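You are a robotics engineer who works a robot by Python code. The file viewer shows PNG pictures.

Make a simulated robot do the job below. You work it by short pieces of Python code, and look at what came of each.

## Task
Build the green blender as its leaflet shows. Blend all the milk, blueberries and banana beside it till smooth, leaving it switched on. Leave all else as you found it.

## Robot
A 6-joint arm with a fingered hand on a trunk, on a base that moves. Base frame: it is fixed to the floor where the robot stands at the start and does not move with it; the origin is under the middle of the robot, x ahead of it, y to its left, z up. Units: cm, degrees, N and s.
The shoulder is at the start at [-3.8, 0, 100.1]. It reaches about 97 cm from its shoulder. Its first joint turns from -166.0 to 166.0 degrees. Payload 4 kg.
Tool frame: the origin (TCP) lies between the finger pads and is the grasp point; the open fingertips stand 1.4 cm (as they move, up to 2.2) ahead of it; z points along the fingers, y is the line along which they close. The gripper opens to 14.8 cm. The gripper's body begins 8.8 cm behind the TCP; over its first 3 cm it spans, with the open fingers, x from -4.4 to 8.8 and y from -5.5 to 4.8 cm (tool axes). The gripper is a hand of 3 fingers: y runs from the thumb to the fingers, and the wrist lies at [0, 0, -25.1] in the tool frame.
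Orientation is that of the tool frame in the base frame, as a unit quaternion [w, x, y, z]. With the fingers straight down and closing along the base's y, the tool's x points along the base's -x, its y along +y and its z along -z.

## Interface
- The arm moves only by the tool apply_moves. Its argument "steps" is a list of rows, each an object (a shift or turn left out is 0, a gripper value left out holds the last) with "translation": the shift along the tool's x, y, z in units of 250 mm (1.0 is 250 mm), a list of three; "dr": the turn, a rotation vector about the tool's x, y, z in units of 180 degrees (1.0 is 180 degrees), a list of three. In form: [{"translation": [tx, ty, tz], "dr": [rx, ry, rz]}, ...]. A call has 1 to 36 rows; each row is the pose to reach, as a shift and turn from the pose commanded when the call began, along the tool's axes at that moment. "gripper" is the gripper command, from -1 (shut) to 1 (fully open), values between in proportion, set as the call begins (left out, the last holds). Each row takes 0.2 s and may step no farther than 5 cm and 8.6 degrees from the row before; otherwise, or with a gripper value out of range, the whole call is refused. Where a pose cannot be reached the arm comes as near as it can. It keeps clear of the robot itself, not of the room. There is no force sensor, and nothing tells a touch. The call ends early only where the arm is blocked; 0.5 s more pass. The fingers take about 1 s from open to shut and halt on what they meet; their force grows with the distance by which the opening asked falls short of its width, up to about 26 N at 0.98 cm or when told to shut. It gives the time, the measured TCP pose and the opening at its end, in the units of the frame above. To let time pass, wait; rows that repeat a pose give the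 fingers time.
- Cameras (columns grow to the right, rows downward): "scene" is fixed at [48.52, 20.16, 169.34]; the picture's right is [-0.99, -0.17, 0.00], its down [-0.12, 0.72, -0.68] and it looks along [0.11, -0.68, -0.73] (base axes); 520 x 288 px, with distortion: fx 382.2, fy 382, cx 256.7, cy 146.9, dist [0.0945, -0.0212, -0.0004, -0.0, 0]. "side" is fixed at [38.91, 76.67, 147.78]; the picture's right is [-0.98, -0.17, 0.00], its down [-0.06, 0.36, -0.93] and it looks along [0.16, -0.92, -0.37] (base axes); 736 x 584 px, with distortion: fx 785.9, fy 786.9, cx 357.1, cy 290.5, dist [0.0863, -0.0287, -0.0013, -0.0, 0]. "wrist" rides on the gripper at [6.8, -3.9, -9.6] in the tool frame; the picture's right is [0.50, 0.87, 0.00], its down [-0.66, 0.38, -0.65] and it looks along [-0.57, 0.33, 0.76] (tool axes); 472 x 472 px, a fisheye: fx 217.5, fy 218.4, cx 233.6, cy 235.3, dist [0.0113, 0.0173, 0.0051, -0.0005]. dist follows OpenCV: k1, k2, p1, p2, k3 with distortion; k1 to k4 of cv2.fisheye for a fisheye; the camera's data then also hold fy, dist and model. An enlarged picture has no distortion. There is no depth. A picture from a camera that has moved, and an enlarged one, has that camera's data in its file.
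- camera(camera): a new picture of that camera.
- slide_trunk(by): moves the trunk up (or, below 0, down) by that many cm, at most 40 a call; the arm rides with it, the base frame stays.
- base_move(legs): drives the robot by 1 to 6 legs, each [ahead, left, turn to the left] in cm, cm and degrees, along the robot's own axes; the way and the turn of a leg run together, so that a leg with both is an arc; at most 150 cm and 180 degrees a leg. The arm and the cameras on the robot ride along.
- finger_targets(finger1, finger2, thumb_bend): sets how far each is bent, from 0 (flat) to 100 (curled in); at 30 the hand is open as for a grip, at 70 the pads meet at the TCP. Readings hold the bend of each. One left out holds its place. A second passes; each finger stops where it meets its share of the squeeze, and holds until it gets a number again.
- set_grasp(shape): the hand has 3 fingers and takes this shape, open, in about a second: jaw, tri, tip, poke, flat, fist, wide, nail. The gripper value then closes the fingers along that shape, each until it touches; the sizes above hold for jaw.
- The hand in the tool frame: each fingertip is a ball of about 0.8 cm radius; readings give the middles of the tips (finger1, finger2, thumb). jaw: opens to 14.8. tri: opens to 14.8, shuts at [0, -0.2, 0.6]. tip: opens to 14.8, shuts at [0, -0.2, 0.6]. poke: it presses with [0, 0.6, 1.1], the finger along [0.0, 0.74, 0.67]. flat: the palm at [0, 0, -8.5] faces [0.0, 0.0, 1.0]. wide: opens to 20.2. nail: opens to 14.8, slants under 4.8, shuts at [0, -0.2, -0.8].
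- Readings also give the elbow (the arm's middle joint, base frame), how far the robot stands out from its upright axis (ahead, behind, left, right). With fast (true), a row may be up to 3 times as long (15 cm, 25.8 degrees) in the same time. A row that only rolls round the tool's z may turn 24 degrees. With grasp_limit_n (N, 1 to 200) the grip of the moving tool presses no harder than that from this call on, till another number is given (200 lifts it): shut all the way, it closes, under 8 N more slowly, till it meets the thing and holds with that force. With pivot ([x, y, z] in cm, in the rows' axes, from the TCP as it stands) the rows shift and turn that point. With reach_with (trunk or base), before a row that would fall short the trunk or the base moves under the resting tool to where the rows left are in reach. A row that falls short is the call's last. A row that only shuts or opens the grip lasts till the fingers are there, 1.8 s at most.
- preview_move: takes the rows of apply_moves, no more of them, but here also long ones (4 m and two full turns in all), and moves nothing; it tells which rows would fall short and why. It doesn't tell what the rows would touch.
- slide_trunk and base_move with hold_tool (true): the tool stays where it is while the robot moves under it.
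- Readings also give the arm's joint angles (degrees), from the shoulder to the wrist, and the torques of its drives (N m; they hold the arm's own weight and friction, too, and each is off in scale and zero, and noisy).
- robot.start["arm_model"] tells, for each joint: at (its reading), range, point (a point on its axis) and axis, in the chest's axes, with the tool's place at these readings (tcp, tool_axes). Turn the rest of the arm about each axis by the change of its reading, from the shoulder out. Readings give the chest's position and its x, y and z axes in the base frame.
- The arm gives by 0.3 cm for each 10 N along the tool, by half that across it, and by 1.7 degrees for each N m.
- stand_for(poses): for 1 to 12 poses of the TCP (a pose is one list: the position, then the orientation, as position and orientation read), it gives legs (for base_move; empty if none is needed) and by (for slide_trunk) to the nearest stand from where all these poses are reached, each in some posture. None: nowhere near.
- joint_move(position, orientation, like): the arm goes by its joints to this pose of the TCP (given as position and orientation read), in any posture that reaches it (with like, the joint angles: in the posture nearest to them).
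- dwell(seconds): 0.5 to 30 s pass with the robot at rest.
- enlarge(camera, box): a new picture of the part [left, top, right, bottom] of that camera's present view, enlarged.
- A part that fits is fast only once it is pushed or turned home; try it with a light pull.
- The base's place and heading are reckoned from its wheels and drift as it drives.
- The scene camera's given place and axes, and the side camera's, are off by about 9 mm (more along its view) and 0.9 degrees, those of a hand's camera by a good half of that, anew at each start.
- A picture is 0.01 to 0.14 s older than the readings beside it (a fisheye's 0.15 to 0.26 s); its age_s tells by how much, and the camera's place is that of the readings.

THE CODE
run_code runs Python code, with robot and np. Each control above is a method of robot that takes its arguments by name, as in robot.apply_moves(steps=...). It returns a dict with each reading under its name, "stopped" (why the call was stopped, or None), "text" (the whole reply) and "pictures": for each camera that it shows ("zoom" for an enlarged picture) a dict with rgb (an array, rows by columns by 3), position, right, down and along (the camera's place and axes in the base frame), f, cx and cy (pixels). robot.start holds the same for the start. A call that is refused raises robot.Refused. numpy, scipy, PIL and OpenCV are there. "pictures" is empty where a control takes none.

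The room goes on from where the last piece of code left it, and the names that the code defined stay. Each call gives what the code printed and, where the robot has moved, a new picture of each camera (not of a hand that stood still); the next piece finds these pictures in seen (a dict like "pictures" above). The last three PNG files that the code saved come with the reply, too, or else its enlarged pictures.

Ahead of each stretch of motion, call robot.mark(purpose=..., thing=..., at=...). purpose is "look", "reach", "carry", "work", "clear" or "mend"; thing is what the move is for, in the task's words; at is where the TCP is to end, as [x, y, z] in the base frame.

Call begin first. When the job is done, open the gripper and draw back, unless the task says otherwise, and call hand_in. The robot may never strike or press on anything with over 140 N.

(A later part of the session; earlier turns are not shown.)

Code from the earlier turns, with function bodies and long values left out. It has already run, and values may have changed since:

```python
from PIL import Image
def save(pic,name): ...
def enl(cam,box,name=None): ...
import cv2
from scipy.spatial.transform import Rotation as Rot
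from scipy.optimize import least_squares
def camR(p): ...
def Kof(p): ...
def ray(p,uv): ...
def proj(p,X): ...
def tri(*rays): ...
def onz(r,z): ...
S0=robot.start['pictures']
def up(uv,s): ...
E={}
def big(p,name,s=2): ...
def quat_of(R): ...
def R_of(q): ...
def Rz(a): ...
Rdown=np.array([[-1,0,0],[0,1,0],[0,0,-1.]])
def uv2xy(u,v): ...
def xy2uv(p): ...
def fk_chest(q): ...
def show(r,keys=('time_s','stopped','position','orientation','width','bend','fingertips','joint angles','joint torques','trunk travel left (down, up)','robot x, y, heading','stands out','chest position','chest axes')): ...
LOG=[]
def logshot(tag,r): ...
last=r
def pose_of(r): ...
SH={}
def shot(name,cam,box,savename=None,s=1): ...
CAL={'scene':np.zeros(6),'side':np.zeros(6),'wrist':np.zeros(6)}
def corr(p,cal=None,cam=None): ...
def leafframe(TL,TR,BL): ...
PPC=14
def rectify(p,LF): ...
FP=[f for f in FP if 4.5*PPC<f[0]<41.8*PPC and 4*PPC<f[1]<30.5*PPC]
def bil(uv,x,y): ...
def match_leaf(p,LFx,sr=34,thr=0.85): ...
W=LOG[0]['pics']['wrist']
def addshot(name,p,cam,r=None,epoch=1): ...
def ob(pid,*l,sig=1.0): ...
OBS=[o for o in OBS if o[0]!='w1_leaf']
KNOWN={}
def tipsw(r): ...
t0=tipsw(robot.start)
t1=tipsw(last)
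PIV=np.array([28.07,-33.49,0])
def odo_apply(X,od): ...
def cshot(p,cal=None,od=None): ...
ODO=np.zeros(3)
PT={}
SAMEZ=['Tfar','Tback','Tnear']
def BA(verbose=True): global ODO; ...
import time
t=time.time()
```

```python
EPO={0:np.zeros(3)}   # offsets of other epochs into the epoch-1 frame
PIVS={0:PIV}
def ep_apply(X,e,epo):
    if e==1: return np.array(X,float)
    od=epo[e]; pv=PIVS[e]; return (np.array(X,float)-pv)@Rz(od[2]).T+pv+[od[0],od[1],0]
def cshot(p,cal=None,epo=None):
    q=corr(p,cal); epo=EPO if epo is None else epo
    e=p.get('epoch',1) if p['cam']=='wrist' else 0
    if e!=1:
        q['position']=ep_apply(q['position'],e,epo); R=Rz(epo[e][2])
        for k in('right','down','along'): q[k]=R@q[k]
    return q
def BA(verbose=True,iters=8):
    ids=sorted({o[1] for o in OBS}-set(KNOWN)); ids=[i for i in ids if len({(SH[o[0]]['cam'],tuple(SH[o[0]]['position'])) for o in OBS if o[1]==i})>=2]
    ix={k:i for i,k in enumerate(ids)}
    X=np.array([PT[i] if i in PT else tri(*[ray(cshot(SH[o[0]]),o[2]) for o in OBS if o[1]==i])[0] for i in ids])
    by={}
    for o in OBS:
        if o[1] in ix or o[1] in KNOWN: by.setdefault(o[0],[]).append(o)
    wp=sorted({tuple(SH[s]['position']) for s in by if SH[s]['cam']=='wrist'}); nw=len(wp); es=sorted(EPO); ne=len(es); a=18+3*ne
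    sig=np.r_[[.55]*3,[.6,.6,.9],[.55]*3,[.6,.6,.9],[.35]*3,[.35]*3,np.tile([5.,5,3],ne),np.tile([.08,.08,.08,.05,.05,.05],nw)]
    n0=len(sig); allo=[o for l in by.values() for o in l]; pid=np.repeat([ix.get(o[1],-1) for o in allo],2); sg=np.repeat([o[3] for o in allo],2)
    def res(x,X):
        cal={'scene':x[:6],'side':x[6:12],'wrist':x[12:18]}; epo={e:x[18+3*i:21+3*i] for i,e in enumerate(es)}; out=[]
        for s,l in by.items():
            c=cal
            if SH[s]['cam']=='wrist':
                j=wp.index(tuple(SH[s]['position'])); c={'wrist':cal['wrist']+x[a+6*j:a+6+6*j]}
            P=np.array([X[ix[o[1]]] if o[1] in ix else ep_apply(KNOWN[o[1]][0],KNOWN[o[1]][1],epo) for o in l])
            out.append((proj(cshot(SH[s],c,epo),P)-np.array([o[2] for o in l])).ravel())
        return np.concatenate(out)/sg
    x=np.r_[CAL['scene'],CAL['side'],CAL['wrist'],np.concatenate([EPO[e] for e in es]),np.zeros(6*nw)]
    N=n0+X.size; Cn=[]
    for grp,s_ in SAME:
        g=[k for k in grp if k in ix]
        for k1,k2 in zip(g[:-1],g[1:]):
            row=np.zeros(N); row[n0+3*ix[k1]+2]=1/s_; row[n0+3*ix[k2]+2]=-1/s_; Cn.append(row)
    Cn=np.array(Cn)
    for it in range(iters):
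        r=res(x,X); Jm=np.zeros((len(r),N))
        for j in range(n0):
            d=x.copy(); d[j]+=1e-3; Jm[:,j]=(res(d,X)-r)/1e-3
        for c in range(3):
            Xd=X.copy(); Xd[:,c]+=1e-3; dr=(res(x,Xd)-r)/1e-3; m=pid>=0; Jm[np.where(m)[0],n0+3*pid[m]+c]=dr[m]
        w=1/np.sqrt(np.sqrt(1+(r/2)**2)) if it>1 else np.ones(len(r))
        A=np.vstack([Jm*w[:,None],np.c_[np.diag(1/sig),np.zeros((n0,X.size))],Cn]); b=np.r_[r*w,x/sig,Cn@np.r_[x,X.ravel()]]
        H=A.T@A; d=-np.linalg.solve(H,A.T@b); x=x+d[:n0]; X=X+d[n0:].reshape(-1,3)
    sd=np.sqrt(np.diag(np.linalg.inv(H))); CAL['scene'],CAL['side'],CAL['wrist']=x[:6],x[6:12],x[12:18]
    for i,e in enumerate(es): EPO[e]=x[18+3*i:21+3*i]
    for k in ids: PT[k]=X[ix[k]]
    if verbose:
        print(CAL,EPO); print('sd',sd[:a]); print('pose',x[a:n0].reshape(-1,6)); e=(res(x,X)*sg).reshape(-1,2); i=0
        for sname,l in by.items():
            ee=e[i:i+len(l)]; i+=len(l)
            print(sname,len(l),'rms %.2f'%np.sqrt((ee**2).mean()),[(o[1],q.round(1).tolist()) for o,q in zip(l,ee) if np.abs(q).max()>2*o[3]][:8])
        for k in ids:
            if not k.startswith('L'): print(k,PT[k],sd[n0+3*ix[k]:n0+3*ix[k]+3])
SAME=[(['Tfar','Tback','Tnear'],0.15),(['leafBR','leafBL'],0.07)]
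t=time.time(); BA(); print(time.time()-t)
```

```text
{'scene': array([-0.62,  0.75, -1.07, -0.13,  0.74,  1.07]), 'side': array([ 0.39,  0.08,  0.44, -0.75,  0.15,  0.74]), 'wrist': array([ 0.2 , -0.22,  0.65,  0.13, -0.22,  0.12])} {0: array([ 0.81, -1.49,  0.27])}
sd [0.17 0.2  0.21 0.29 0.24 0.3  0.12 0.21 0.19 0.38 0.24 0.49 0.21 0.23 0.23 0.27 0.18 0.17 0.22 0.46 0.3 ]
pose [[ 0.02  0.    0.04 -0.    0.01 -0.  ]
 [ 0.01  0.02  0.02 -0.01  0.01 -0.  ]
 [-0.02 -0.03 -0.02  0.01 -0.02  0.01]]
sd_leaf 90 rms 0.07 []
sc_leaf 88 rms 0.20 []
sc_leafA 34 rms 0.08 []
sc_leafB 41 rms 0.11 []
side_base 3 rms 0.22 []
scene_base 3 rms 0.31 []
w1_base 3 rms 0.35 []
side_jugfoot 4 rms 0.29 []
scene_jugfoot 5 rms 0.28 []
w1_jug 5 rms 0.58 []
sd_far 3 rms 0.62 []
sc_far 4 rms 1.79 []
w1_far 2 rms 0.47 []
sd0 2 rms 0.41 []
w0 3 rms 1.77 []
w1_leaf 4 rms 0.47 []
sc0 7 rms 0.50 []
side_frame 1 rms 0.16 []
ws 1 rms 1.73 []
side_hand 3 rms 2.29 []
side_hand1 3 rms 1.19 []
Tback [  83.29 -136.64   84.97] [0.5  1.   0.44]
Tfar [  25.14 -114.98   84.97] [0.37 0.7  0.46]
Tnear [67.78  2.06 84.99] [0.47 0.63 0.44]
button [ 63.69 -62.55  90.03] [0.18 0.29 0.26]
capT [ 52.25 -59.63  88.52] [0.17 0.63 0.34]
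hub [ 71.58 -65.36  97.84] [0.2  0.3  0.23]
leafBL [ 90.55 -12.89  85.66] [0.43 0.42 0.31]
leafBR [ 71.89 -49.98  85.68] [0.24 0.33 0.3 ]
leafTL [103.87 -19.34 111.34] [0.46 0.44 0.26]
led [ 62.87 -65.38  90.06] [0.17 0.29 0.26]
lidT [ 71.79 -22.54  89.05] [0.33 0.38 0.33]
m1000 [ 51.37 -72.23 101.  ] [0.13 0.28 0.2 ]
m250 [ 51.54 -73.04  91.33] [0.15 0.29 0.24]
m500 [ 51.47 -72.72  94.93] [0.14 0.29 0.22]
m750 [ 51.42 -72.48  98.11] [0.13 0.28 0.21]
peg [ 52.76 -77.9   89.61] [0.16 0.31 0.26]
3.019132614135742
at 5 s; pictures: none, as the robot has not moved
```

```python
def leafLF():
    ids=[i for i in range(len(FP)) if f'L{i}' in PT]
    A=np.array([[1,FP[i][0]/PPC-3,FP[i][1]/PPC-3] for i in ids]); B=np.array([PT[f'L{i}'] for i in ids])
    M=np.linalg.lstsq(A,B,rcond=None)[0]; return M[0],M[1],M[2]
def add_leaf(s,sig=0.5,thr=0.8,sr=20):
    global OBS
    OBS=[o for o in OBS if not(o[0]==s and o[1].startswith('L'))]
    m=match_leaf(cshot(SH[s]),leafLF(),sr=sr,thr=thr); print(s,len(m))
    for i,w in m.items(): OBS.append((s,f'L{i}',w,sig))
add_leaf('w1_leaf',0.4); add_leaf('w0',0.3,0.7); add_leaf('ws',0.3,0.7)
BA(verbose=False); print(CAL,EPO,PT['hub'],PT['Tnear'])
from scipy.spatial import ConvexHull
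from scipy.ndimage import map_coordinates, gaussian_filter
def rsq(a,b,rc,n=14,m=5):
    P=[]
    for k,(sx,sy) in enumerate([(1,1),(-1,1),(-1,-1),(1,-1)]):
        c=np.array([sx*(a-rc),sy*(b-rc)]); an=np.radians(90*k+np.linspace(0,90,m)); P.append(c+rc*np.c_[np.cos(an),np.sin(an)])
    out=[]
    for k in range(4):
        out+=list(P[k]); A,B=P[k][-1],P[(k+1)%4][0]; out+=[A+(B-A)*t for t in np.linspace(0,1,n+2)[1:-1]]
    return np.array(out)
def circ(r,n=72): a=np.linspace(0,2*np.pi,n,endpoint=False); return r*np.c_[np.cos(a),np.sin(a)]
def place(P2,c,yaw,z,Rt=None):
    P=np.c_[P2,np.full(len(P2),z)]@Rz(yaw).T
    if Rt is not None: P=P@Rt.T
    return P+c
def hullmask(uvs,tol=0.35):
    allp=np.vstack(uvs); h=ConvexHull(allp); return [((u@h.equations[:,:2].T+h.equations[:,2]).max(1)>-tol) for u in uvs]
def overlay(p,rings,name=None,s=1,cols=None,extra=None):
    q=cshot(p); im=cv2.resize(p['rgb'],None,fx=s,fy=s,interpolation=cv2.INTER_CUBIC).copy()
    for i,Rg in enumerate(rings):
        u=(proj(q,Rg)+.5)*s-.5; col=(cols or [(255,0,0),(0,0,255),(255,0,255),(0,200,255)])[i%(len(cols) if cols else 4)]
        if len(u)==1: cv2.drawMarker(im,tuple(int(round(v)) for v in u[0]),col,cv2.MARKER_CROSS,10,1)
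        else: cv2.polylines(im,[np.round(u*16).astype(np.int32)],True,col,1,cv2.LINE_AA,4)
    if extra is not None:
        for e in extra: cv2.circle(im,tuple(np.round(((e+.5)*s-.5)*16).astype(int).tolist()),24,(255,255,0),-1,cv2.LINE_AA,4)
    if name: Image.fromarray(im).save(name)
    return im
def montage(ims,name,h=600):
    ims=[cv2.resize(i,(int(i.shape[1]*h/i.shape[0]),h),interpolation=cv2.INTER_AREA if i.shape[0]>h else cv2.INTER_CUBIC) for i in ims]
    Image.fromarray(np.hstack(ims)).save(name)
def edgefit(model,x0,sig,shots,srs=(10,6,3,2),name=None,masks=None,gmin=4,sel=None,h=560):
    # model(x)-> list of (ring, kind); kind: 'hull' (silhouette group) or 'all'
    x0=np.array(x0,float); x=x0.copy(); sig=np.array(sig,float); Q={s:cshot(SH[s]) for s in shots}
    IM={s:gaussian_filter(SH[s]['rgb'].astype(float),(0.8,0.8,0)) for s in shots}
    for sr in srs:
        M=[]; rings=model(x)
        for s in shots:
            uvs=[proj(Q[s],R_) for R_,k in rings]; ms=[np.ones(len(u),bool) for u in uvs]
            for g in {k for _,k in rings if k.startswith('hull')}:
                hi=[i for i,(R_,k) in enumerate(rings) if k==g]
                for i,m in zip(hi,hullmask([uvs[i] for i in hi])): ms[i]=m
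            H,Wd=IM[s].shape[:2]
            for i,(u,m) in enumerate(zip(uvs,ms)):
                if rings[i][1]=='none': continue
                t=np.roll(u,-1,0)-np.roll(u,1,0); t/=np.linalg.norm(t,axis=1)[:,None]+1e-9; nn=np.c_[-t[:,1],t[:,0]]
                if sel: m=m&sel(s,i,rings[i][0],u)
                for j in np.where(m)[0]:
                    if not(sr+2<u[j,0]<Wd-sr-3 and sr+2<u[j,1]<H-sr-3): continue
                    if masks and s in masks and not masks[s](u[j]): continue
                    ts=np.arange(-sr-1,sr+1.01,0.25); pp=u[j]+ts[:,None]*nn[j]
                    pr=np.stack([map_coordinates(IM[s][...,c],[pp[:,1],pp[:,0]],order=1) for c in range(3)],1)
                    g=np.linalg.norm(pr[8:]-pr[:-8],axis=1)/2; k=g.argmax()
                    if g[k]<gmin or k==0 or k==len(g)-1: continue
                    M.append((s,i,j,u[j]+ts[k+4]*nn[j],nn[j]))
        def res(y):
            rg=model(y); U={s:[proj(Q[s],R_) for R_,k in rg] for s in shots}
            return np.r_[[(U[s][i][j]-e)@nv for s,i,j,e,nv in M],(y-x0)/sig]
        so=least_squares(res,x,loss='cauchy',f_scale=max(sr/4,0.6),diff_step=None,x_scale=1.0); x=so.x
    r=res(x)[:len(M)]
    print('fit',x,{s:(sum(m[0]==s for m in M),round(float(np.median(np.abs([q for q,m in zip(r,M) if m[0]==s]))),2)) for s in shots if any(m[0]==s for m in M)})
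    if name: montage([overlay(SH[s],[R_ for R_,k in model(x)],s=1 if SH[s]['rgb'].shape[0]>500 else 2,extra=[m[3] for m in M if m[0]==s]) for s in shots],name,h)
    return x
ZT=85.0
def m_pad(x):
    c=np.array([x[0],x[1],0]); P=rsq(x[3],x[3],x[4])
    return [(place(P,c,x[2],x[5]),'hull'),(place(P,c,x[2],x[5]-x[6]),'hull')]
PAD=edgefit(m_pad,[71.58,-65.36,-18,4.5,0.4,97.2,0.5],[2,2,5,1,.3,1,.3],['side_base','scene_base','w1_base'],name='a.png')
print(onz(ray(cshot(SH['sd0']),up((655,730),2)),87.3),onz(ray(cshot(SH['sc0']),up((716,588),3)),87.3))
```

```text
w1_leaf 88
w0 50
ws 26
{'scene': array([-0.52,  0.94, -1.18, -0.01,  0.4 ,  0.74]), 'side': array([ 0.43,  0.27,  0.24, -0.52,  0.01,  0.15]), 'wrist': array([ 0.54, -0.24,  0.44,  0.19, -0.35,  0.32])} {0: array([ 0.93, -0.97,  0.05])} [ 71.9  -65.29  97.8 ] [68.27  2.6  84.99]
fit [ 71.91 -65.3  -20.35   4.73   0.54  97.15   0.57] {'side_base': (79, 0.26), 'scene_base': (79, 0.23), 'w1_base': (80, 0.47)}
[ 66.06 -38.86  87.3 ] [ 66.04 -39.19  87.3 ]
at 5 s; pictures: none, as the robot has not moved
```

```python
def m_frame(x,c=None):
    c=np.array([x[0],x[1],0]); Po=rsq(x[3],x[3],x[4]); Pi=rsq(x[7],x[7],x[8])
    return [(place(Po,c,x[2],x[5]),'hull'),(place(Po,c,x[2],x[6]),'hull'),(place(Pi,c,x[2],x[5]+0.1),'all')]
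FR=edgefit(m_frame,[66.05,-39.0,-10,5.9,1.7,87.2,85.0,4.9,0.8],[2,2,8,1,.5,1,.3,1,.5],['side_frame','scene_frame','w1_frame'],srs=(16,10,6,3,2),name='b.png')
def m_foot(x):
    c=np.array([x[0],x[1],0]); P=rsq(x[3],x[3],x[4])
    return [(place(P,c,x[2],x[5]),'hull'),(place(P,c,x[2],x[6]),'hull')]
FT=edgefit(m_foot,[PT['peg'][0],PT['peg'][1],25,4.7,0.5,87.0,85.0],[2,2,8,1,.3,1,.3],['side_jugfoot','scene_jugfoot','w1_jug'],srs=(16,10,6,3,2),name='c.png')
PAD=edgefit(m_pad,PAD,[2,2,5,1,.3,1,.3],['side_base','scene_base','w1_base'],srs=(3,2),name='a.png')
```

```text
fit [ 66.04 -39.38  -8.32   5.86   1.6   87.28  85.06   5.04   0.88] {'side_frame': (144, 0.4), 'scene_frame': (153, 0.25), 'w1_frame': (143, 1.0)}
fit [ 53.   -77.67  29.64   4.73   0.57  87.17  85.18] {'side_jugfoot': (72, 0.26), 'scene_jugfoot': (76, 0.79), 'w1_jug': (69, 0.22)}
fit [ 71.91 -65.3  -20.35   4.73   0.54  97.15   0.57] {'side_base': (80, 0.27), 'scene_base': (79, 0.23), 'w1_base': (80, 0.5)}
at 5 s; pictures: none, as the robot has not moved
```

View /workdir/runs/start0/b.png

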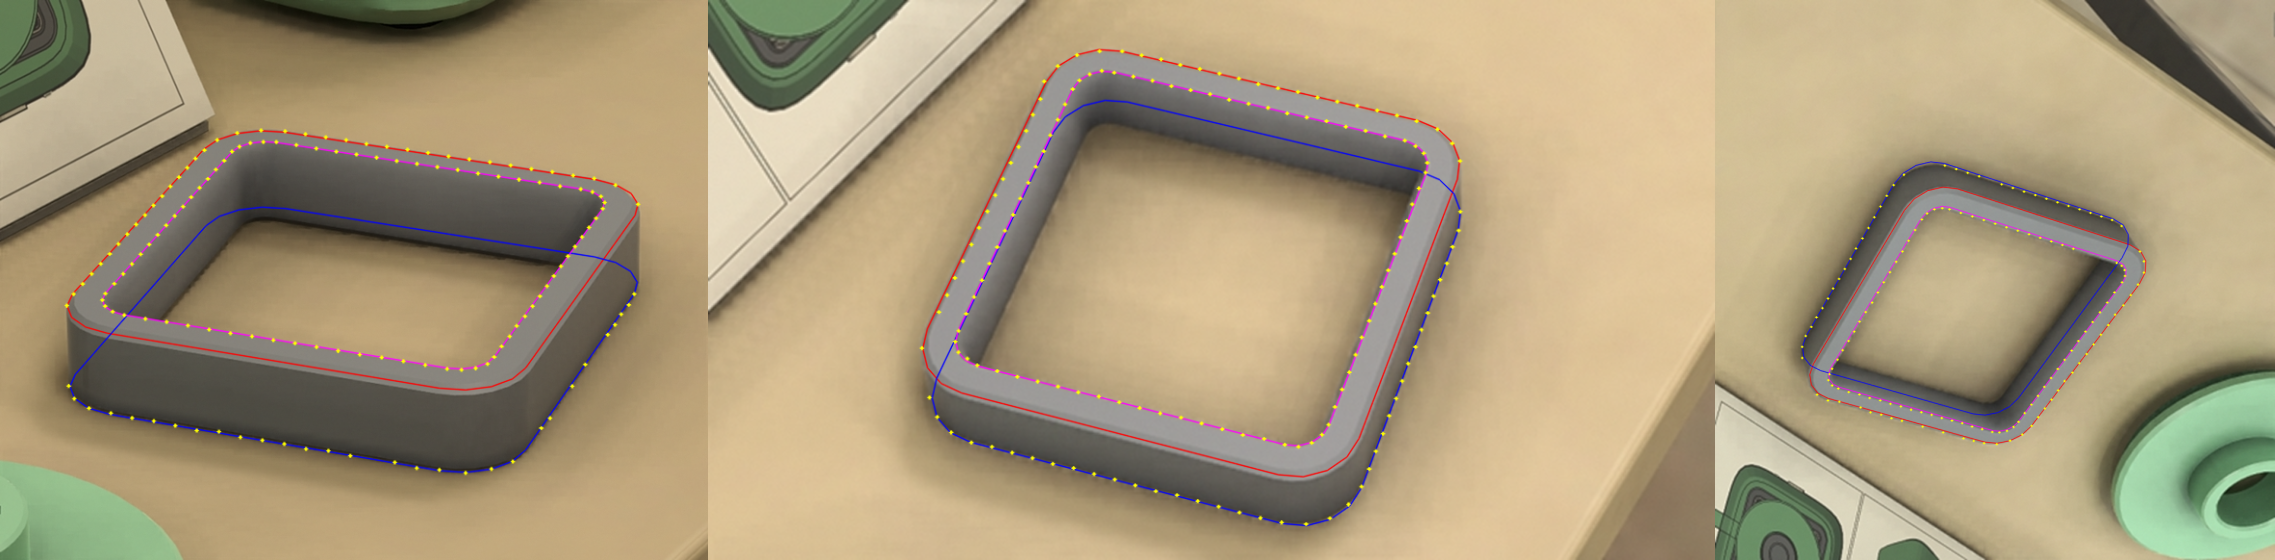

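```python
from scipy.spatial.transform import Slerp
def montage(ims,name,h=560):
    ims=[cv2.resize(i,(int(i.shape[1]*h/i.shape[0]),h),interpolation=cv2.INTER_AREA if i.shape[0]>h else cv2.INTER_CUBIC) for i in ims]
    im=np.hstack(ims)
    if im.shape[1]>1560: f=1560/im.shape[1]; im=cv2.resize(im,None,fx=f,fy=f,interpolation=cv2.INTER_AREA)
    Image.fromarray(im).save(name)
def Rd(psi): return Rz(psi)@Rdown
CMD=list(pose_of(last))
def path(wps,start=None,v=4.2,w=7.5,blend=4.0,acc=1.4,vend=None):
    P=[np.array((start or CMD)[0],float)]+[np.array(p,float) for p,R in wps]; Rs=[(start or CMD)[1]]+[R for p,R in wps]
    def seg(i,t): return P[i]+(P[i+1]-P[i])*t, Rot.from_matrix(Rs[i])*Rot.from_rotvec(t*(Rot.from_matrix(Rs[i].T@Rs[i+1]).as_rotvec()))
    L=[max(np.linalg.norm(P[i+1]-P[i]),np.degrees(Rot.from_matrix(Rs[i].T@Rs[i+1]).magnitude())*v/w,1e-6) for i in range(len(P)-1)]
    D=[]; n=len(L); bl=[0]+[min(blend,L[i]*.49,L[i+1]*.49) for i in range(n-1)]+[0]
    for i in range(n):
        a,b=bl[i]/L[i],1-bl[i+1]/L[i]
        for t in np.linspace(a,b,max(2,int(L[i]*3))): D.append(seg(i,t))
        if i<n-1 and bl[i+1]>0:
            for t in np.linspace(0,1,14)[1:-1]:
                p1,r1=seg(i,b+(1-b)*t); p2,r2=seg(i+1,t*bl[i+1]/L[i+1]); D.append((p1+(p2-p1)*t,r1*Rot.from_rotvec(t*(r1.inv()*r2).as_rotvec())))
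    return timed(D,v,w,acc,vend)
def timed(D,v=4.2,w=7.5,acc=1.4,vend=None):
    s=np.r_[0,np.cumsum([max(np.linalg.norm(b[0]-a[0]),np.degrees((a[1].inv()*b[1]).magnitude())*v/w,1e-7) for a,b in zip(D[:-1],D[1:])])]
    g=np.linspace(0,s[-1],600); gm=(g[1:]+g[:-1])/2; vv=np.minimum(v,np.sqrt(2*acc*np.minimum(gm,s[-1]-gm)))
    if vend: vv=np.minimum(vv,np.sqrt(vend[0]**2+2*acc*np.maximum(s[-1]-gm-vend[1],0)))
    T=np.r_[0,np.cumsum(np.diff(g)/vv)]; N=max(1,int(np.ceil(T[-1]))); ss=np.interp(np.linspace(0,T[-1],N+1)[1:],T,g)
    ps=np.array([d[0] for d in D]); sl=Slerp(s,Rot.concatenate([d[1] for d in D]))
    return [(np.array([np.interp(x,s,ps[:,c]) for c in range(3)]),sl(min(x,s[-1])).as_matrix()) for x in ss]
def rows_of(ps,start=None):
    p0,R0=start or CMD
    return [{'translation':(R0.T@(p-p0)/25).tolist(),'dr':(Rot.from_matrix(R0.T@R).as_rotvec()/np.pi).tolist()} for p,R in ps]
def brief(r):
    p,R=pose_of(r)
    print('t',r['time_s'],'stop',r['stopped'],'pos',p,'err',p-CMD[0],'aerr',np.degrees(Rot.from_matrix(R@CMD[1].T).as_rotvec()),'w',r['width'],'bend',r['bend'],'\n  q',r['joint angles'],'tq',r['joint torques'],'chest',r['chest position'])
def run(ps,**kw):
    global last,CMD
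    for i in range(0,len(ps),36):
        ch=ps[i:i+36]; r=robot.apply_moves(steps=rows_of(ch),**kw); last=r
        if r['stopped']: CMD=list(pose_of(r)); print('STOPPED',r['text']); brief(r); return r
        CMD=[ch[-1][0].copy(),ch[-1][1].copy()]; brief(r)
    return r
def go(wps,v=4.2,w=7.5,blend=4.0,acc=1.4,vend=None,**kw): return run(path(wps,v=v,w=w,blend=blend,acc=acc,vend=vend),**kw)
def prev(ps):
    k=int(np.ceil(len(ps)/36)); ps=ps[::-1][::k][::-1]
    print(robot.preview_move(steps=rows_of(ps))['text'])
def gv(width,full=20.2): return float(np.clip(2*width/full-1,-1,1))
def grip(g,**kw): return run([(CMD[0],CMD[1])],gripper=g,**kw)
psi=FR[2]; yt=Rd(psi)[:,1]; G=np.array([FR[0],FR[1],87.2])+0.96*yt
ps=path([(G+[0,0,11],Rd(psi))]); prev(ps); print(len(ps))
robot.mark(purpose='reach',thing='collar of the green blender',at=G.tolist())
last=robot.set_grasp(shape='wide'); print(last['fingertips'],last['width'])
run(ps,gripper=gv(17.5)); print(last['fingertips'])
```

```text
every row is in reach
fingertips at the last pose, as now bent (base frame): [[59.7, -33.3, 97.6], [73.8, -35.4, 97.6], [64.9, -46.5, 97.6]]
14
[[9.59, 5.52, -1.21], [-9.48, 5.42, -1.19], [0.06, -10.74, -1.25]] 20.11
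t 9.9 stop None pos [ 66.34 -38.43  98.27] err [ 0.16 -0.    0.07] aerr [-0.22  0.13 -0.05] w 17.71 bend [19.0, 19.0, 14.0] 
  q [-13.0, 15.2, 0.0, 122.4, -2.4, 36.9, -87.0] tq [0.03, -13.39, 0.02, -5.84, 0.06, 0.06, -0.08] chest [23.34, -31.83, 115.51]
[[8.12, 4.79, -0.3], [-8.16, 4.78, -0.31], [0.02, -9.49, -0.37]]
at 10 s; pictures: scene, wrist, side
```

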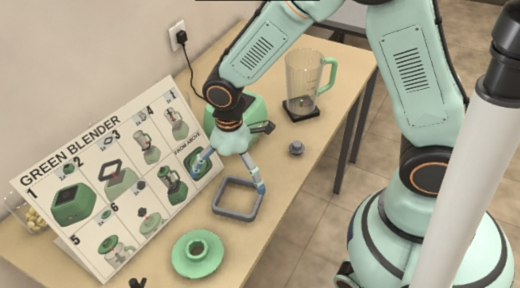

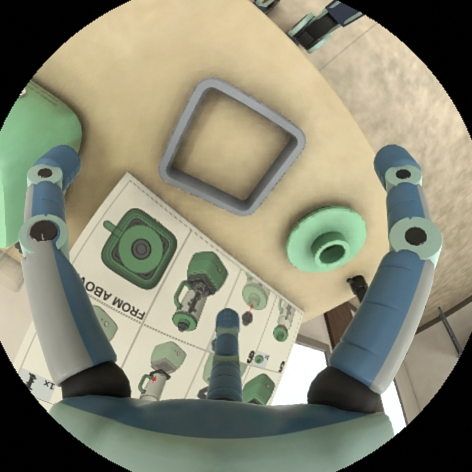

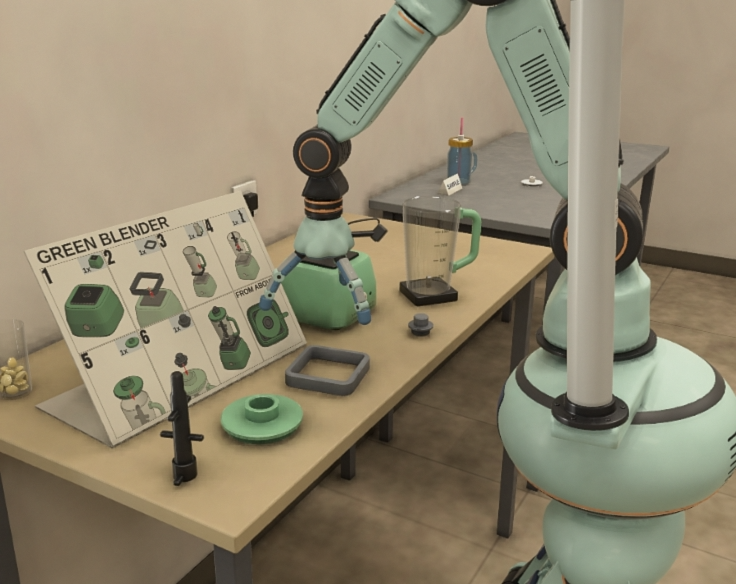

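```python
def wfull(name):
    p=robot.camera(camera='wrist')['pictures']['wrist']; addshot(name,p,'wrist',last,EPOCH); return SH[name]
EPOCH=1
def shot(name,cam,box,savename=None,s=1):
    box=[int(round(b)) for b in box]
    p=dict(enl(cam,box)); p.update(cam=cam,name=name,tcp=pose_of(last),box=box,epoch=EPOCH); SH[name]=p
    if savename: big(p,savename,s)
    return p
def look(name,cam,X,rad,savename=None,s=1):
    p=dict(robot.camera(camera=cam)['pictures'][cam]); p['cam']=cam; p['epoch']=EPOCH; q=cshot(p)
    X=np.array(X,float); d=np.array([[1,0,0],[-1,0,0],[0,1,0],[0,-1,0]])@camR(q)*rad
    u=proj(q,X+d); H,W=p['rgb'].shape[:2]
    box=[max(0,u[:,0].min()),max(0,u[:,1].min()),min(W,u[:,0].max()),min(H,u[:,1].max())]
    return shot(name,cam,box,savename,s)
wfull('w2'); shot('w2_frame','wrist',[150,65,315,225]); shot('w2_leaf','wrist',[70,165,310,400]); shot('w2_lid','wrist',[275,190,380,290])
look('sd_h2','side',CMD[0]+[0,0,3],13); look('sc_h2','scene',CMD[0]+[0,0,3],12)
add_leaf('w2_leaf',0.4,sr=24)
BA(verbose=False); print(CAL,EPO,PT['hub'],PT['Tnear'])
tw=[t[None] for t in tipsw(last)]
overlay(SH['sd_h2'],tw,'a.png',s=2); overlay(SH['sc_h2'],tw,'b.png',s=3)
FR=edgefit(m_frame,FR,[2,2,8,1,.5,1,.3,1,.5],['side_frame','scene_frame','w2_frame'],srs=(8,6,3,2),name='c.png')
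print(edgefit(m_frame,FR,[2,2,8,.01,.01,.01,.01,.01,.01],['w2_frame'],srs=(4,2)))
```

```text
w2_leaf 44
{'scene': array([-0.41,  1.1 , -0.92, -0.1 ,  0.3 ,  0.21]), 'side': array([ 0.54,  0.52,  0.41, -0.3 , -0.08, -0.73]), 'wrist': array([ 0.51, -0.52,  0.63,  0.03, -0.37,  0.21])} {0: array([ 0.46, -0.71,  0.18])} [ 72.07 -65.09  97.51] [67.94  3.21 84.57]
fit [ 65.96 -38.98  -7.87   5.91   1.68  86.96  84.71   5.07   0.88] {'side_frame': (138, 0.43), 'scene_frame': (152, 0.24), 'w2_frame': (152, 0.82)}
fit [ 66.   -38.97  -7.7    5.91   1.68  86.96  84.71   5.07   0.88] {'w2_frame': (150, 0.26)}
[ 66.   -38.97  -7.7    5.91   1.68  86.96  84.71   5.07   0.88]
at 10 s; pictures: a.png, b.png, c.png
```

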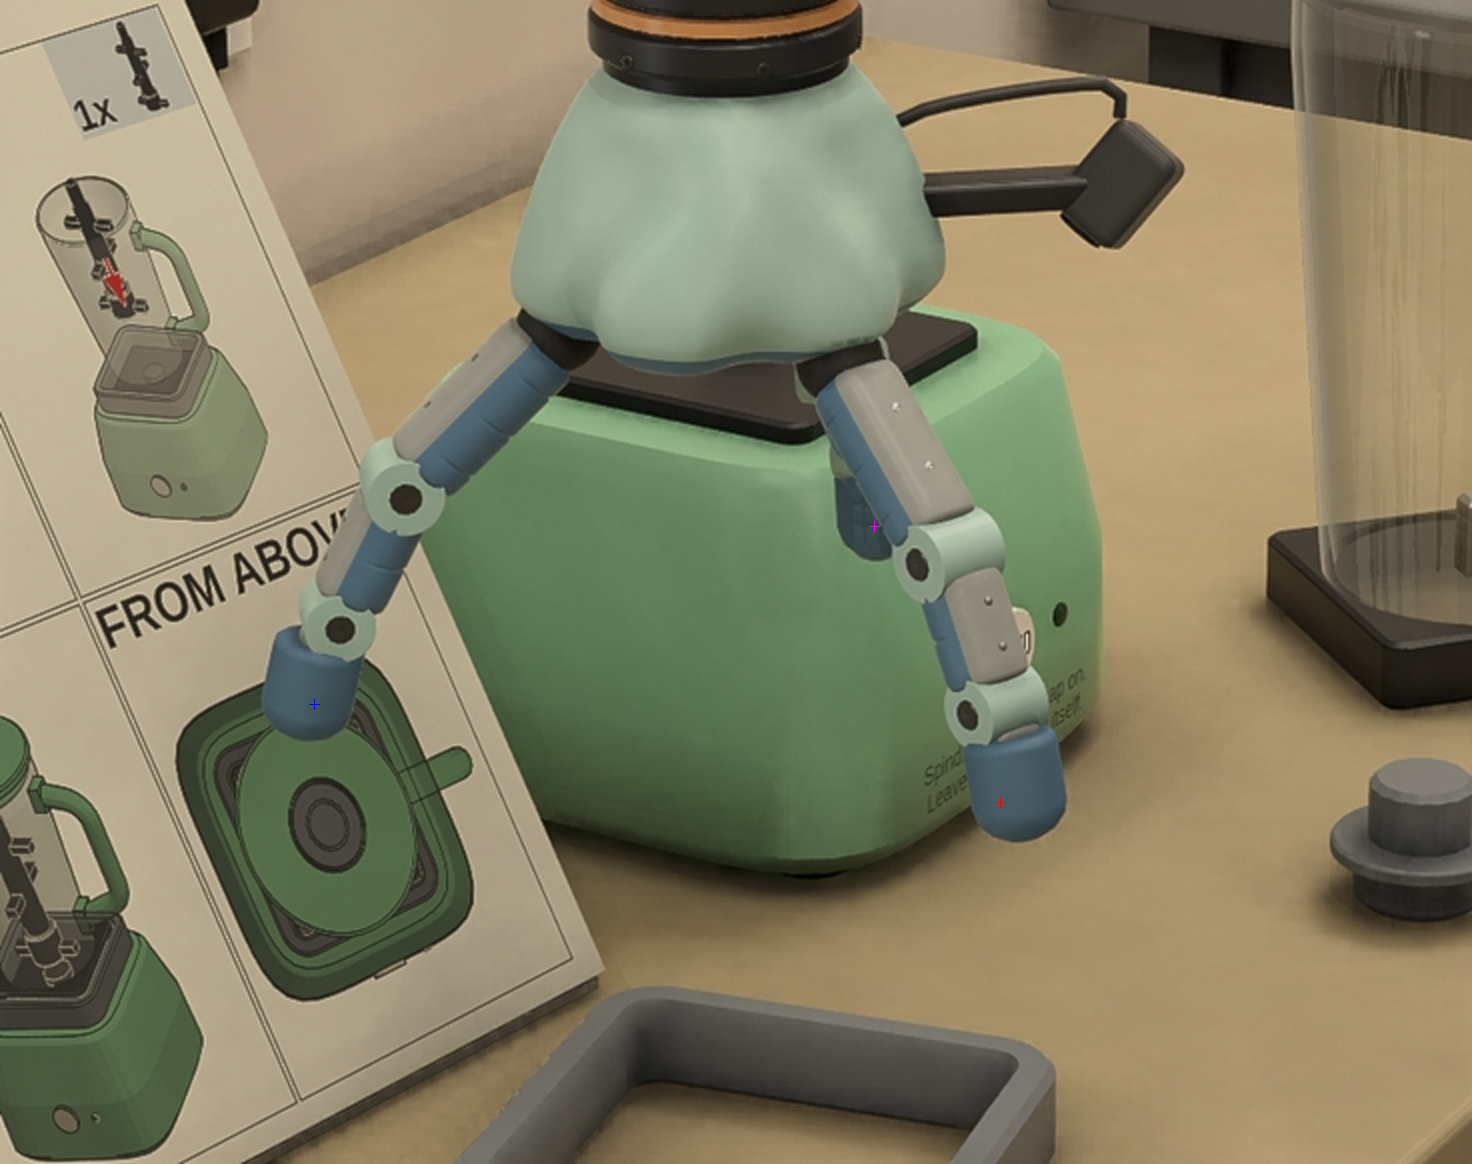

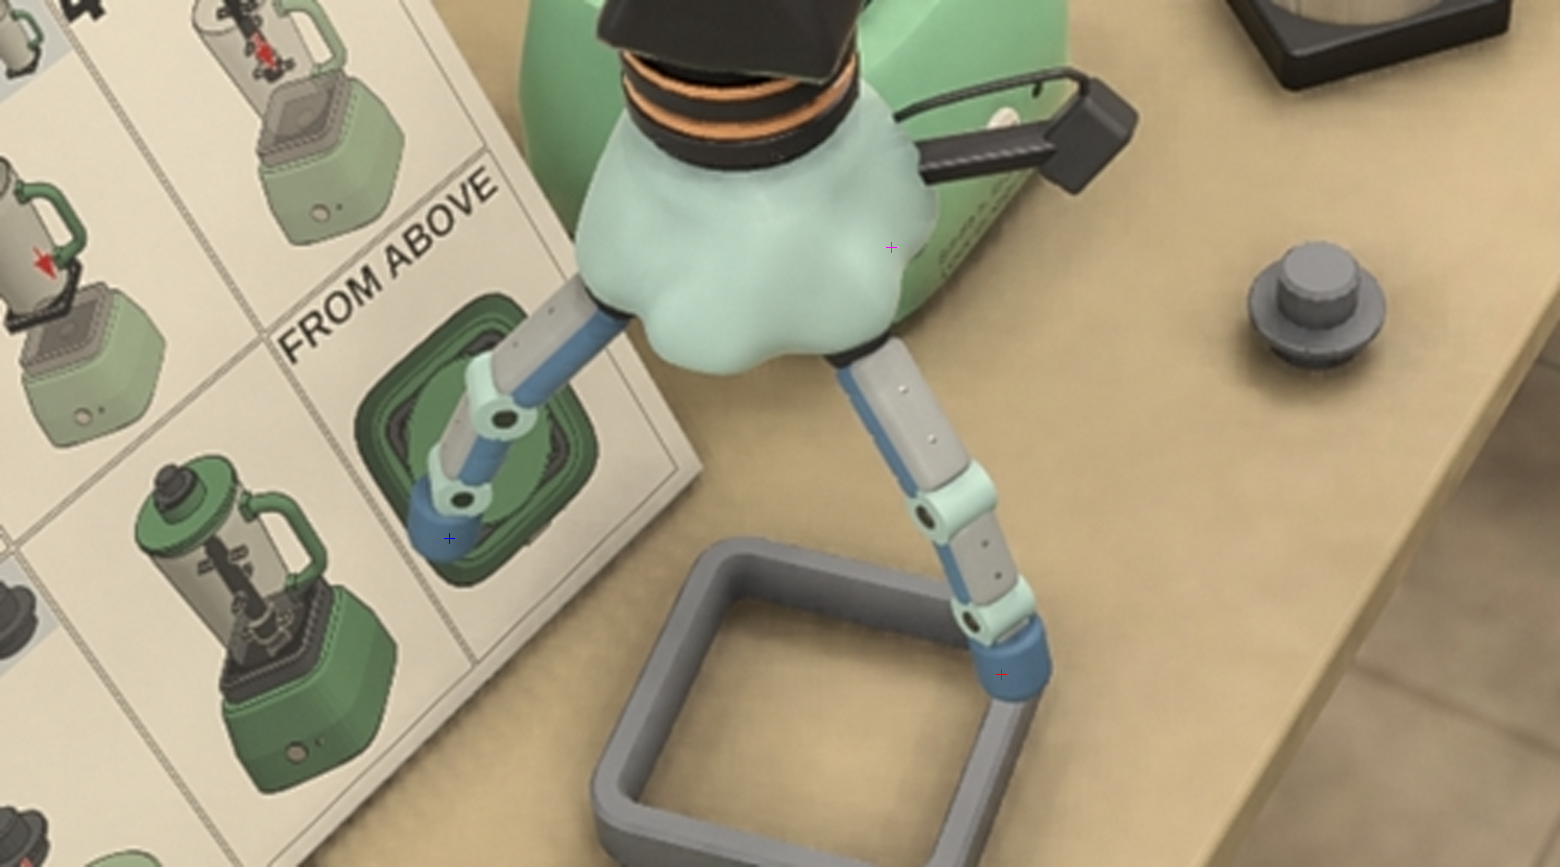

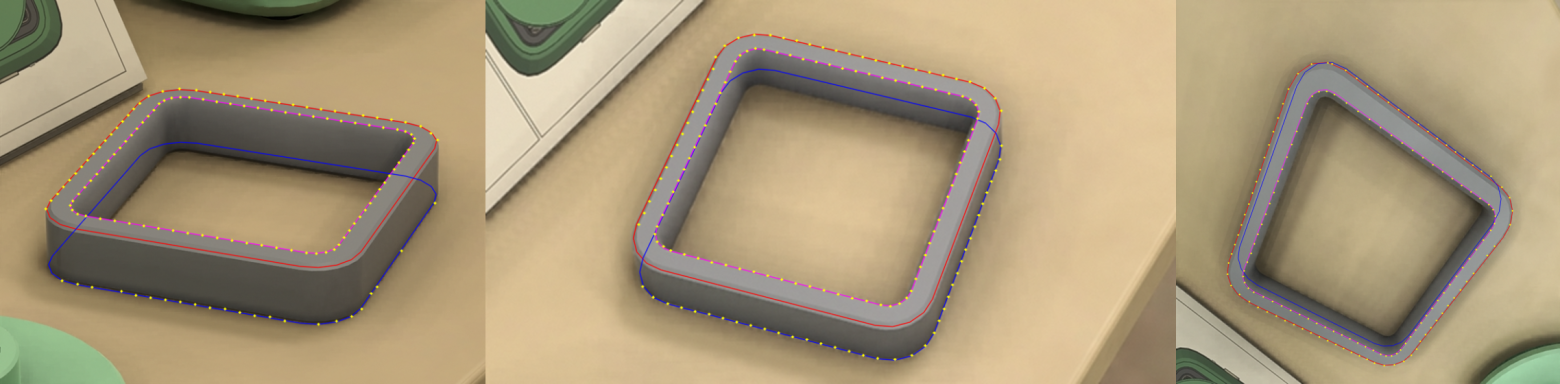

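```python
t2=tipsw(last)
for i in range(3): KNOWN[f'f2_{i}']=(t2[i],1)
ob('f2_0',('sd_h2',(1016,803),2),('sc_h2',(1013,674),3),sig=3);ob('f2_1',('sd_h2',(310,703),2),('sc_h2',(444,536),3),sig=3)
BA(verbose=False); print(CAL,EPO,PT['hub'],PT['Tnear'])
FR=edgefit(m_frame,FR,[2,2,8,1,.5,1,.3,1,.5],['side_frame','scene_frame','w2_frame'],srs=(4,3,2))
psi=FR[2]; G=np.array([FR[0],FR[1],FR[6]+2.1])+0.96*Rd(psi)[:,1]; print(G)
robot.mark(purpose='reach',thing='collar of the green blender',at=G.tolist())
go([(G,Rd(psi))],v=3.0,acc=1.0)
r=grip(-1,grasp_limit_n=15); print(r['fingertips'])
look('sd_g','side',G,11,'a.png'); look('sc_g','scene',G,9,'b.png',2)
```

```text
{'scene': array([-0.4 ,  1.08, -0.94, -0.13,  0.28,  0.22]), 'side': array([ 0.55,  0.49,  0.4 , -0.37, -0.09, -0.72]), 'wrist': array([ 0.5 , -0.5 ,  0.59,  0.05, -0.34,  0.23])} {0: array([ 0.51, -0.67,  0.15])} [ 72.09 -65.07  97.51] [68.02  3.22 84.58]
fit [ 66.   -38.96  -7.92   5.9    1.64  86.96  84.72   5.07   0.88] {'side_frame': (139, 0.41), 'scene_frame': (153, 0.26), 'w2_frame': (152, 0.59)}
[ 66.13 -38.01  86.82]
t 11.7 stop None pos [ 66.   -38.01  86.94] err [-0.13 -0.    0.12] aerr [-0.02 -0.23  0.01] w 17.71 bend [19.0, 19.0, 14.0] 
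  q [-13.0, 30.2, 0.0, 124.5, -4.0, 19.5, -85.7] tq [0.08, -16.65, -0.22, -3.48, -0.04, -0.07, -0.01] chest [23.35, -31.83, 115.51]
t 14.4 stop None pos [ 65.99 -38.01  86.99] err [-0.14 -0.    0.17] aerr [-0.02 -0.23  0.01] w 13.5 bend [34.0, 33.0, 34.0] 
  q [-13.1, 30.2, 0.0, 124.5, -4.0, 19.6, -85.7] tq [-0.41, -16.27, -0.07, -3.69, -0.06, 0.14, -0.01] chest [23.35, -31.83, 115.51]
[[6.51, 3.73, 0.53], [-6.67, 3.75, 0.53], [-0.06, -7.14, 0.7]]
at 14 s; pictures: scene, wrist, side, a.png, b.png
```

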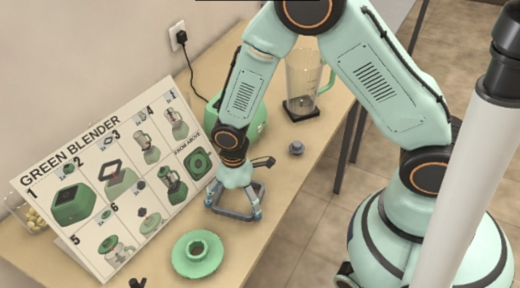

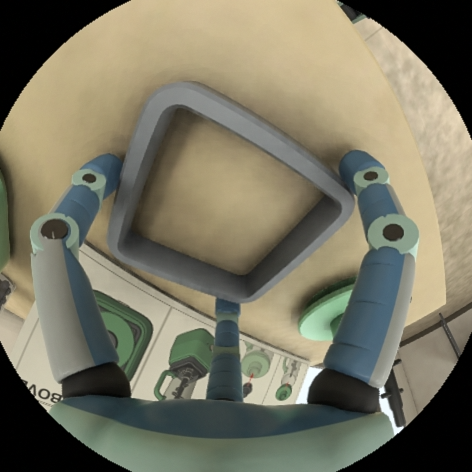

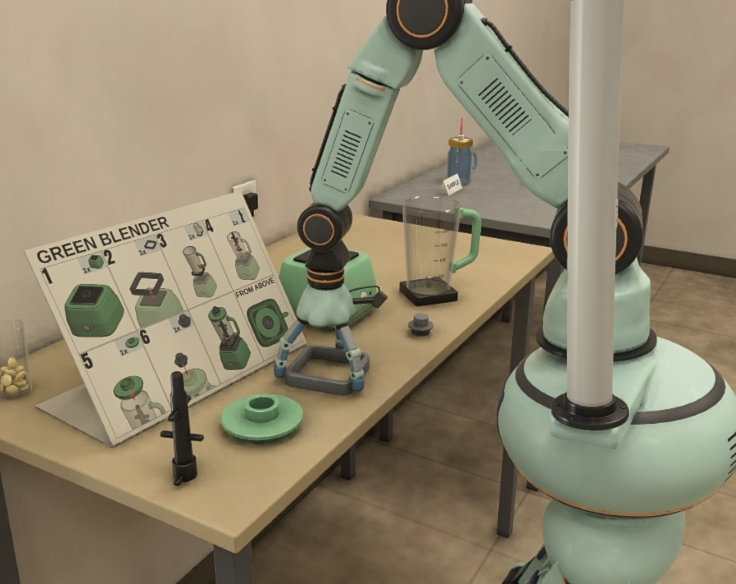

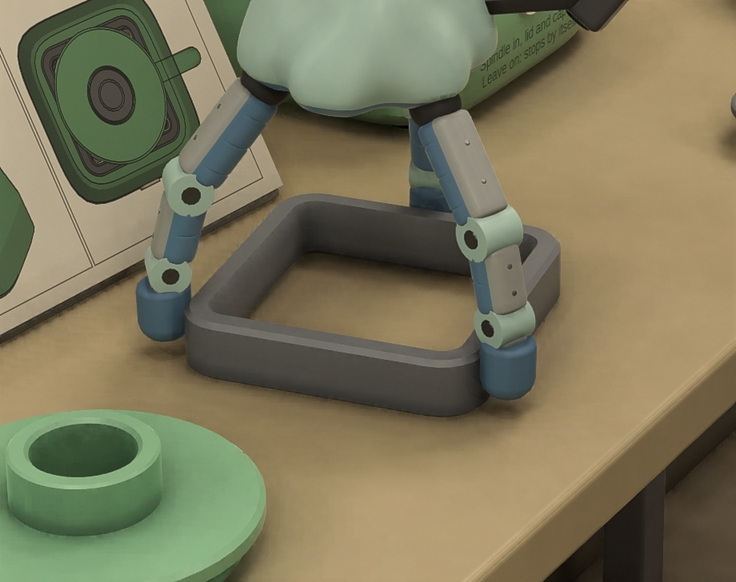

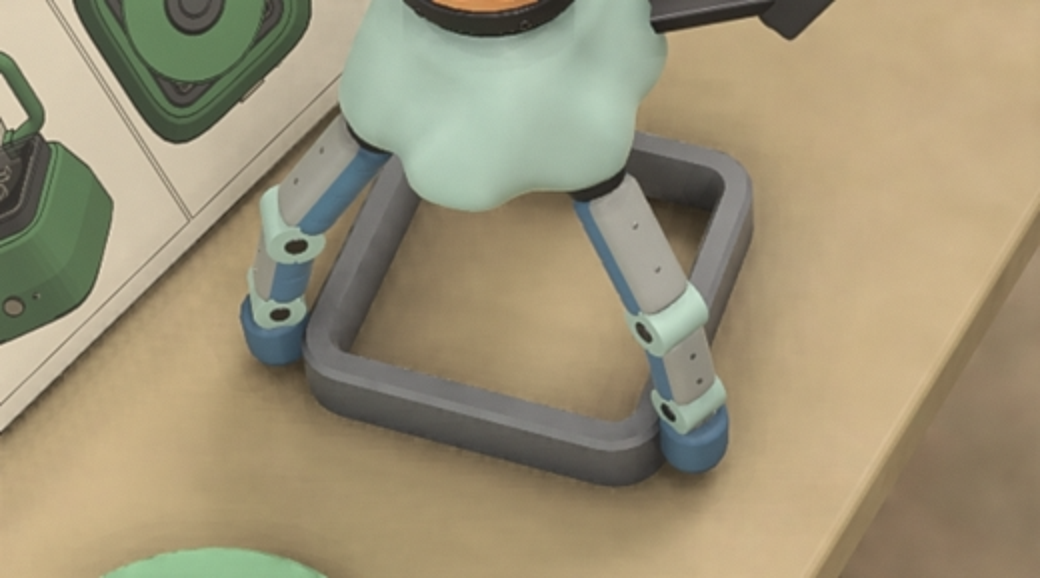

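```python
def Rxy(a,b): return Rot.from_rotvec(np.radians([a,b,0])).as_matrix()
FD=dict(a=FR[3],rc=FR[4],h=FR[5]-FR[6],ai=FR[7],ri=FR[8])
def m_frame6(x):
    c=np.array(x[:3]); Rt=Rxy(x[4],x[5]); Po=rsq(FD['a'],FD['a'],FD['rc']); Pi=rsq(FD['ai'],FD['ai'],FD['ri'])
    return [(place(Po,c,x[3],FD['h'],Rt),'hull'),(place(Po,c,x[3],0,Rt),'hull'),(place(Pi,c,x[3],FD['h']+0.1,Rt),'all')]
wfull('w3')
F6=edgefit(m_frame6,[FR[0],FR[1],FR[6],FR[2],0,0],[1,1,1,5,3,3],['w3','sd_g','sc_g'],srs=(8,5,3,2),name='a.png')
def Robj(x): return Rxy(x[4],x[5])@Rz(x[3])
def inhand(x):
    p,R=pose_of(last); return R.T@(np.array(x[:3])-p),R.T@Robj(x)
def tcp_for(H,c,Ro): R=Ro@H[1].T; return np.array(c)-R@H[0],R
HF=inhand(F6); print(HF)
PAD=edgefit(m_pad,PAD+[.15,.2,0,0,0,-.3,0],[2,2,5,1,.3,1,.3],['side_base','scene_base','w1_base'],srs=(6,3,2))
ZB=PAD[5]-PAD[6]
p1,R1=tcp_for(HF,[PAD[0],PAD[1],PAD[5]+1.3],Rz(PAD[2])); print(p1)
robot.mark(purpose='carry',thing='collar of the green blender',at=(p1-[0,0,1.9]).tolist())
go([(CMD[0]+[-0.5,0,8],CMD[1]),(np.array([64.5,-42,103.5]),Rd(-11)),(np.array([67,-58,103.5]),Rd(-17)),(p1+[0,0,2.5],R1),(p1,R1)],v=3.8,blend=4)
print(last['fingertips'])
```

```text
fit [ 66.   -38.88  84.84  -8.01   0.08   0.08] {'w3': (135, 0.64), 'sd_g': (129, 0.44), 'sc_g': (100, 1.01)}
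(array([-0.12, -0.86,  2.15]), array([[-1.  , -0.  , -0.01],
       [-0.  ,  1.  , -0.  ],
       [ 0.01, -0.  , -1.  ]]))
fit [ 72.12 -65.17 -20.     4.8    0.6   96.8    0.53] {'side_base': (79, 0.23), 'scene_base': (79, 0.49), 'w1_base': (77, 0.94)}
[ 72.29 -64.31 100.25]
t 17.7 stop None pos [ 72.17 -64.27 100.44] err [-0.12  0.04  0.19] aerr [-0.22  0.12 -0.14] w 4.1 bend [61.0, 61.0, 57.0] 
  q [14.1, 31.1, 0.0, 89.8, 1.4, 53.1, -105.2] tq [0.41, -19.81, -0.06, -6.85, -0.1, -0.09, -0.01] chest [23.34, -31.83, 115.51]
[[2.02, 1.19, 0.54], [-2.17, 1.24, 0.57], [-0.04, -3.34, 0.6]]
at 18 s; pictures: scene, wrist, side, a.png
```

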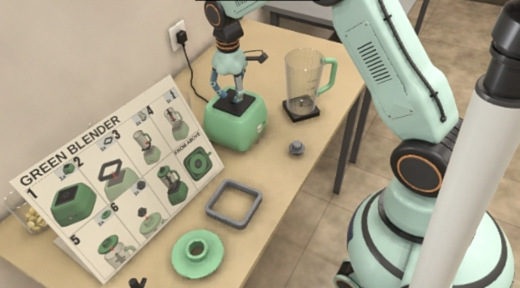

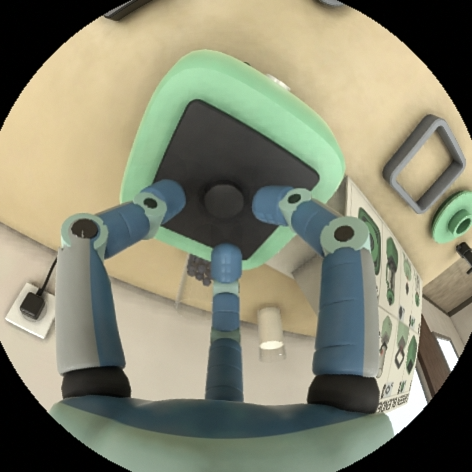

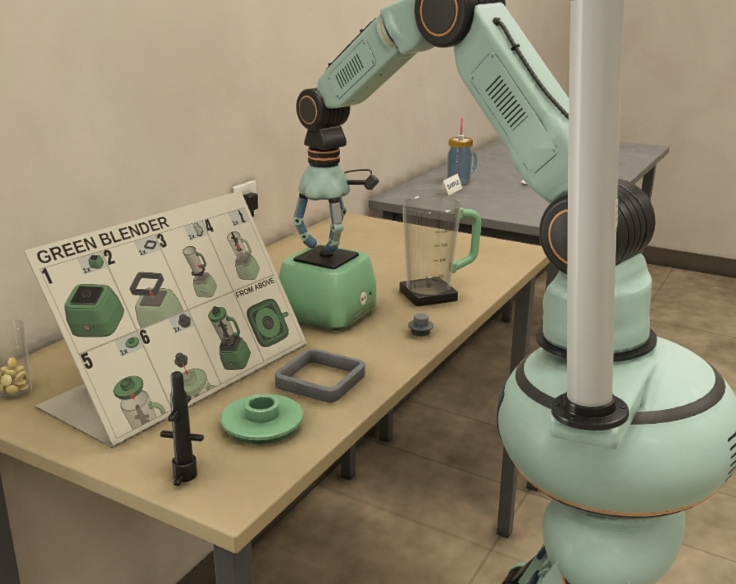

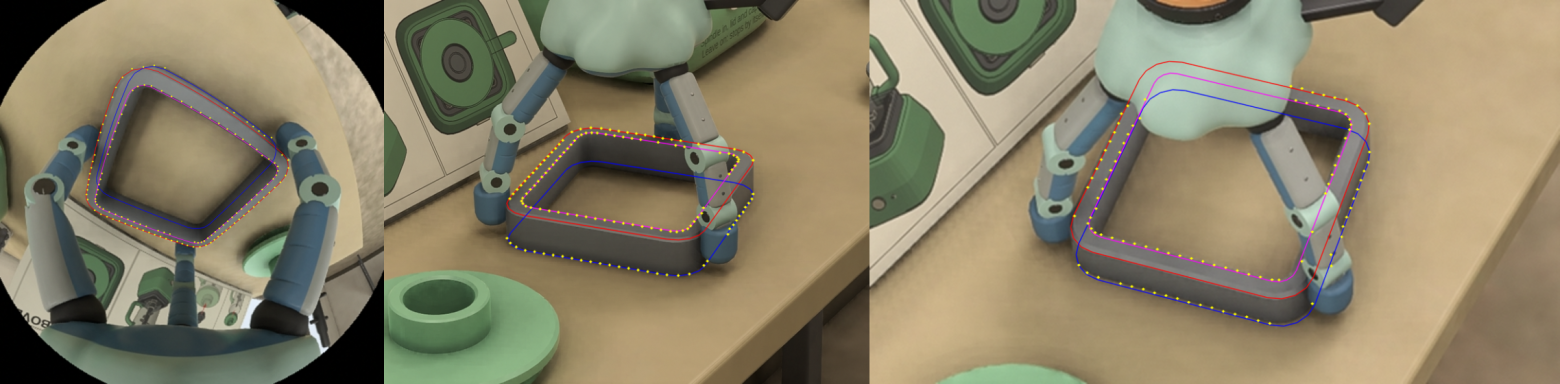

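```python
print(last['text'])
wfull('w4'); shot('w4_base','wrist',[115,45,350,275]); shot('w4_milk','wrist',[235,285,310,375],'b.png',2); shot('w4_blue','wrist',[160,240,235,320],'c.png',2); shot('w4_frame','wrist',[375,105,472,220])
look('sd_f2','side',[67.5,-37.5,86],9); look('sc_f2','scene',[67.5,-37.5,86],8.5)
c0=onz(ray(cshot(SH['sc0']),(234,203)),87); print(c0)
F6=edgefit(m_frame6,[c0[0],c0[1],FR[6],-16,0,0],[2,2,.3,8,.5,.5],['sd_f2','sc_f2'],srs=(20,14,8,5,3,2),name='a.png')
```

```text
time_s: 17.7
position: [72.17, -64.27, 100.44]
orientation: [0.002, 0.174, 0.985, -0.003]
width: 4.1
shape: wide
bend: [61.0, 61.0, 57.0]
fingertips: [[2.02, 1.19, 0.54], [-2.17, 1.24, 0.57], [-0.04, -3.34, 0.6]]
joint angles: [14.1, 31.1, 0.0, 89.8, 1.4, 53.1, -105.2]
joint torques: [0.41, -19.81, -0.06, -6.85, -0.1, -0.09, -0.01]
elbow: [47.46, -46.75, 142.88]
joints allow a turn about the tool's z of: [270.0, -60.0]
trunk travel left (down, up): [-29.9, 1.8]
robot x, y, heading: [28.05, -33.44, -20.4]
stands out: [58.5, 26.0, 36.6, 26.0]
chest position: [23.34, -31.83, 115.51]
chest axes: [[0.9331, -0.3452, -0.1009], [0.347, 0.9379, 0.0], [0.0947, -0.035, 0.9949]]
[ 66.64 -36.3   87.  ]
fit [ 66.87 -37.07  84.71 -17.53  -0.09  -0.03] {'sd_f2': (139, 0.26), 'sc_f2': (154, 0.25)}
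at 19 s; pictures: b.png, c.png, a.png
```

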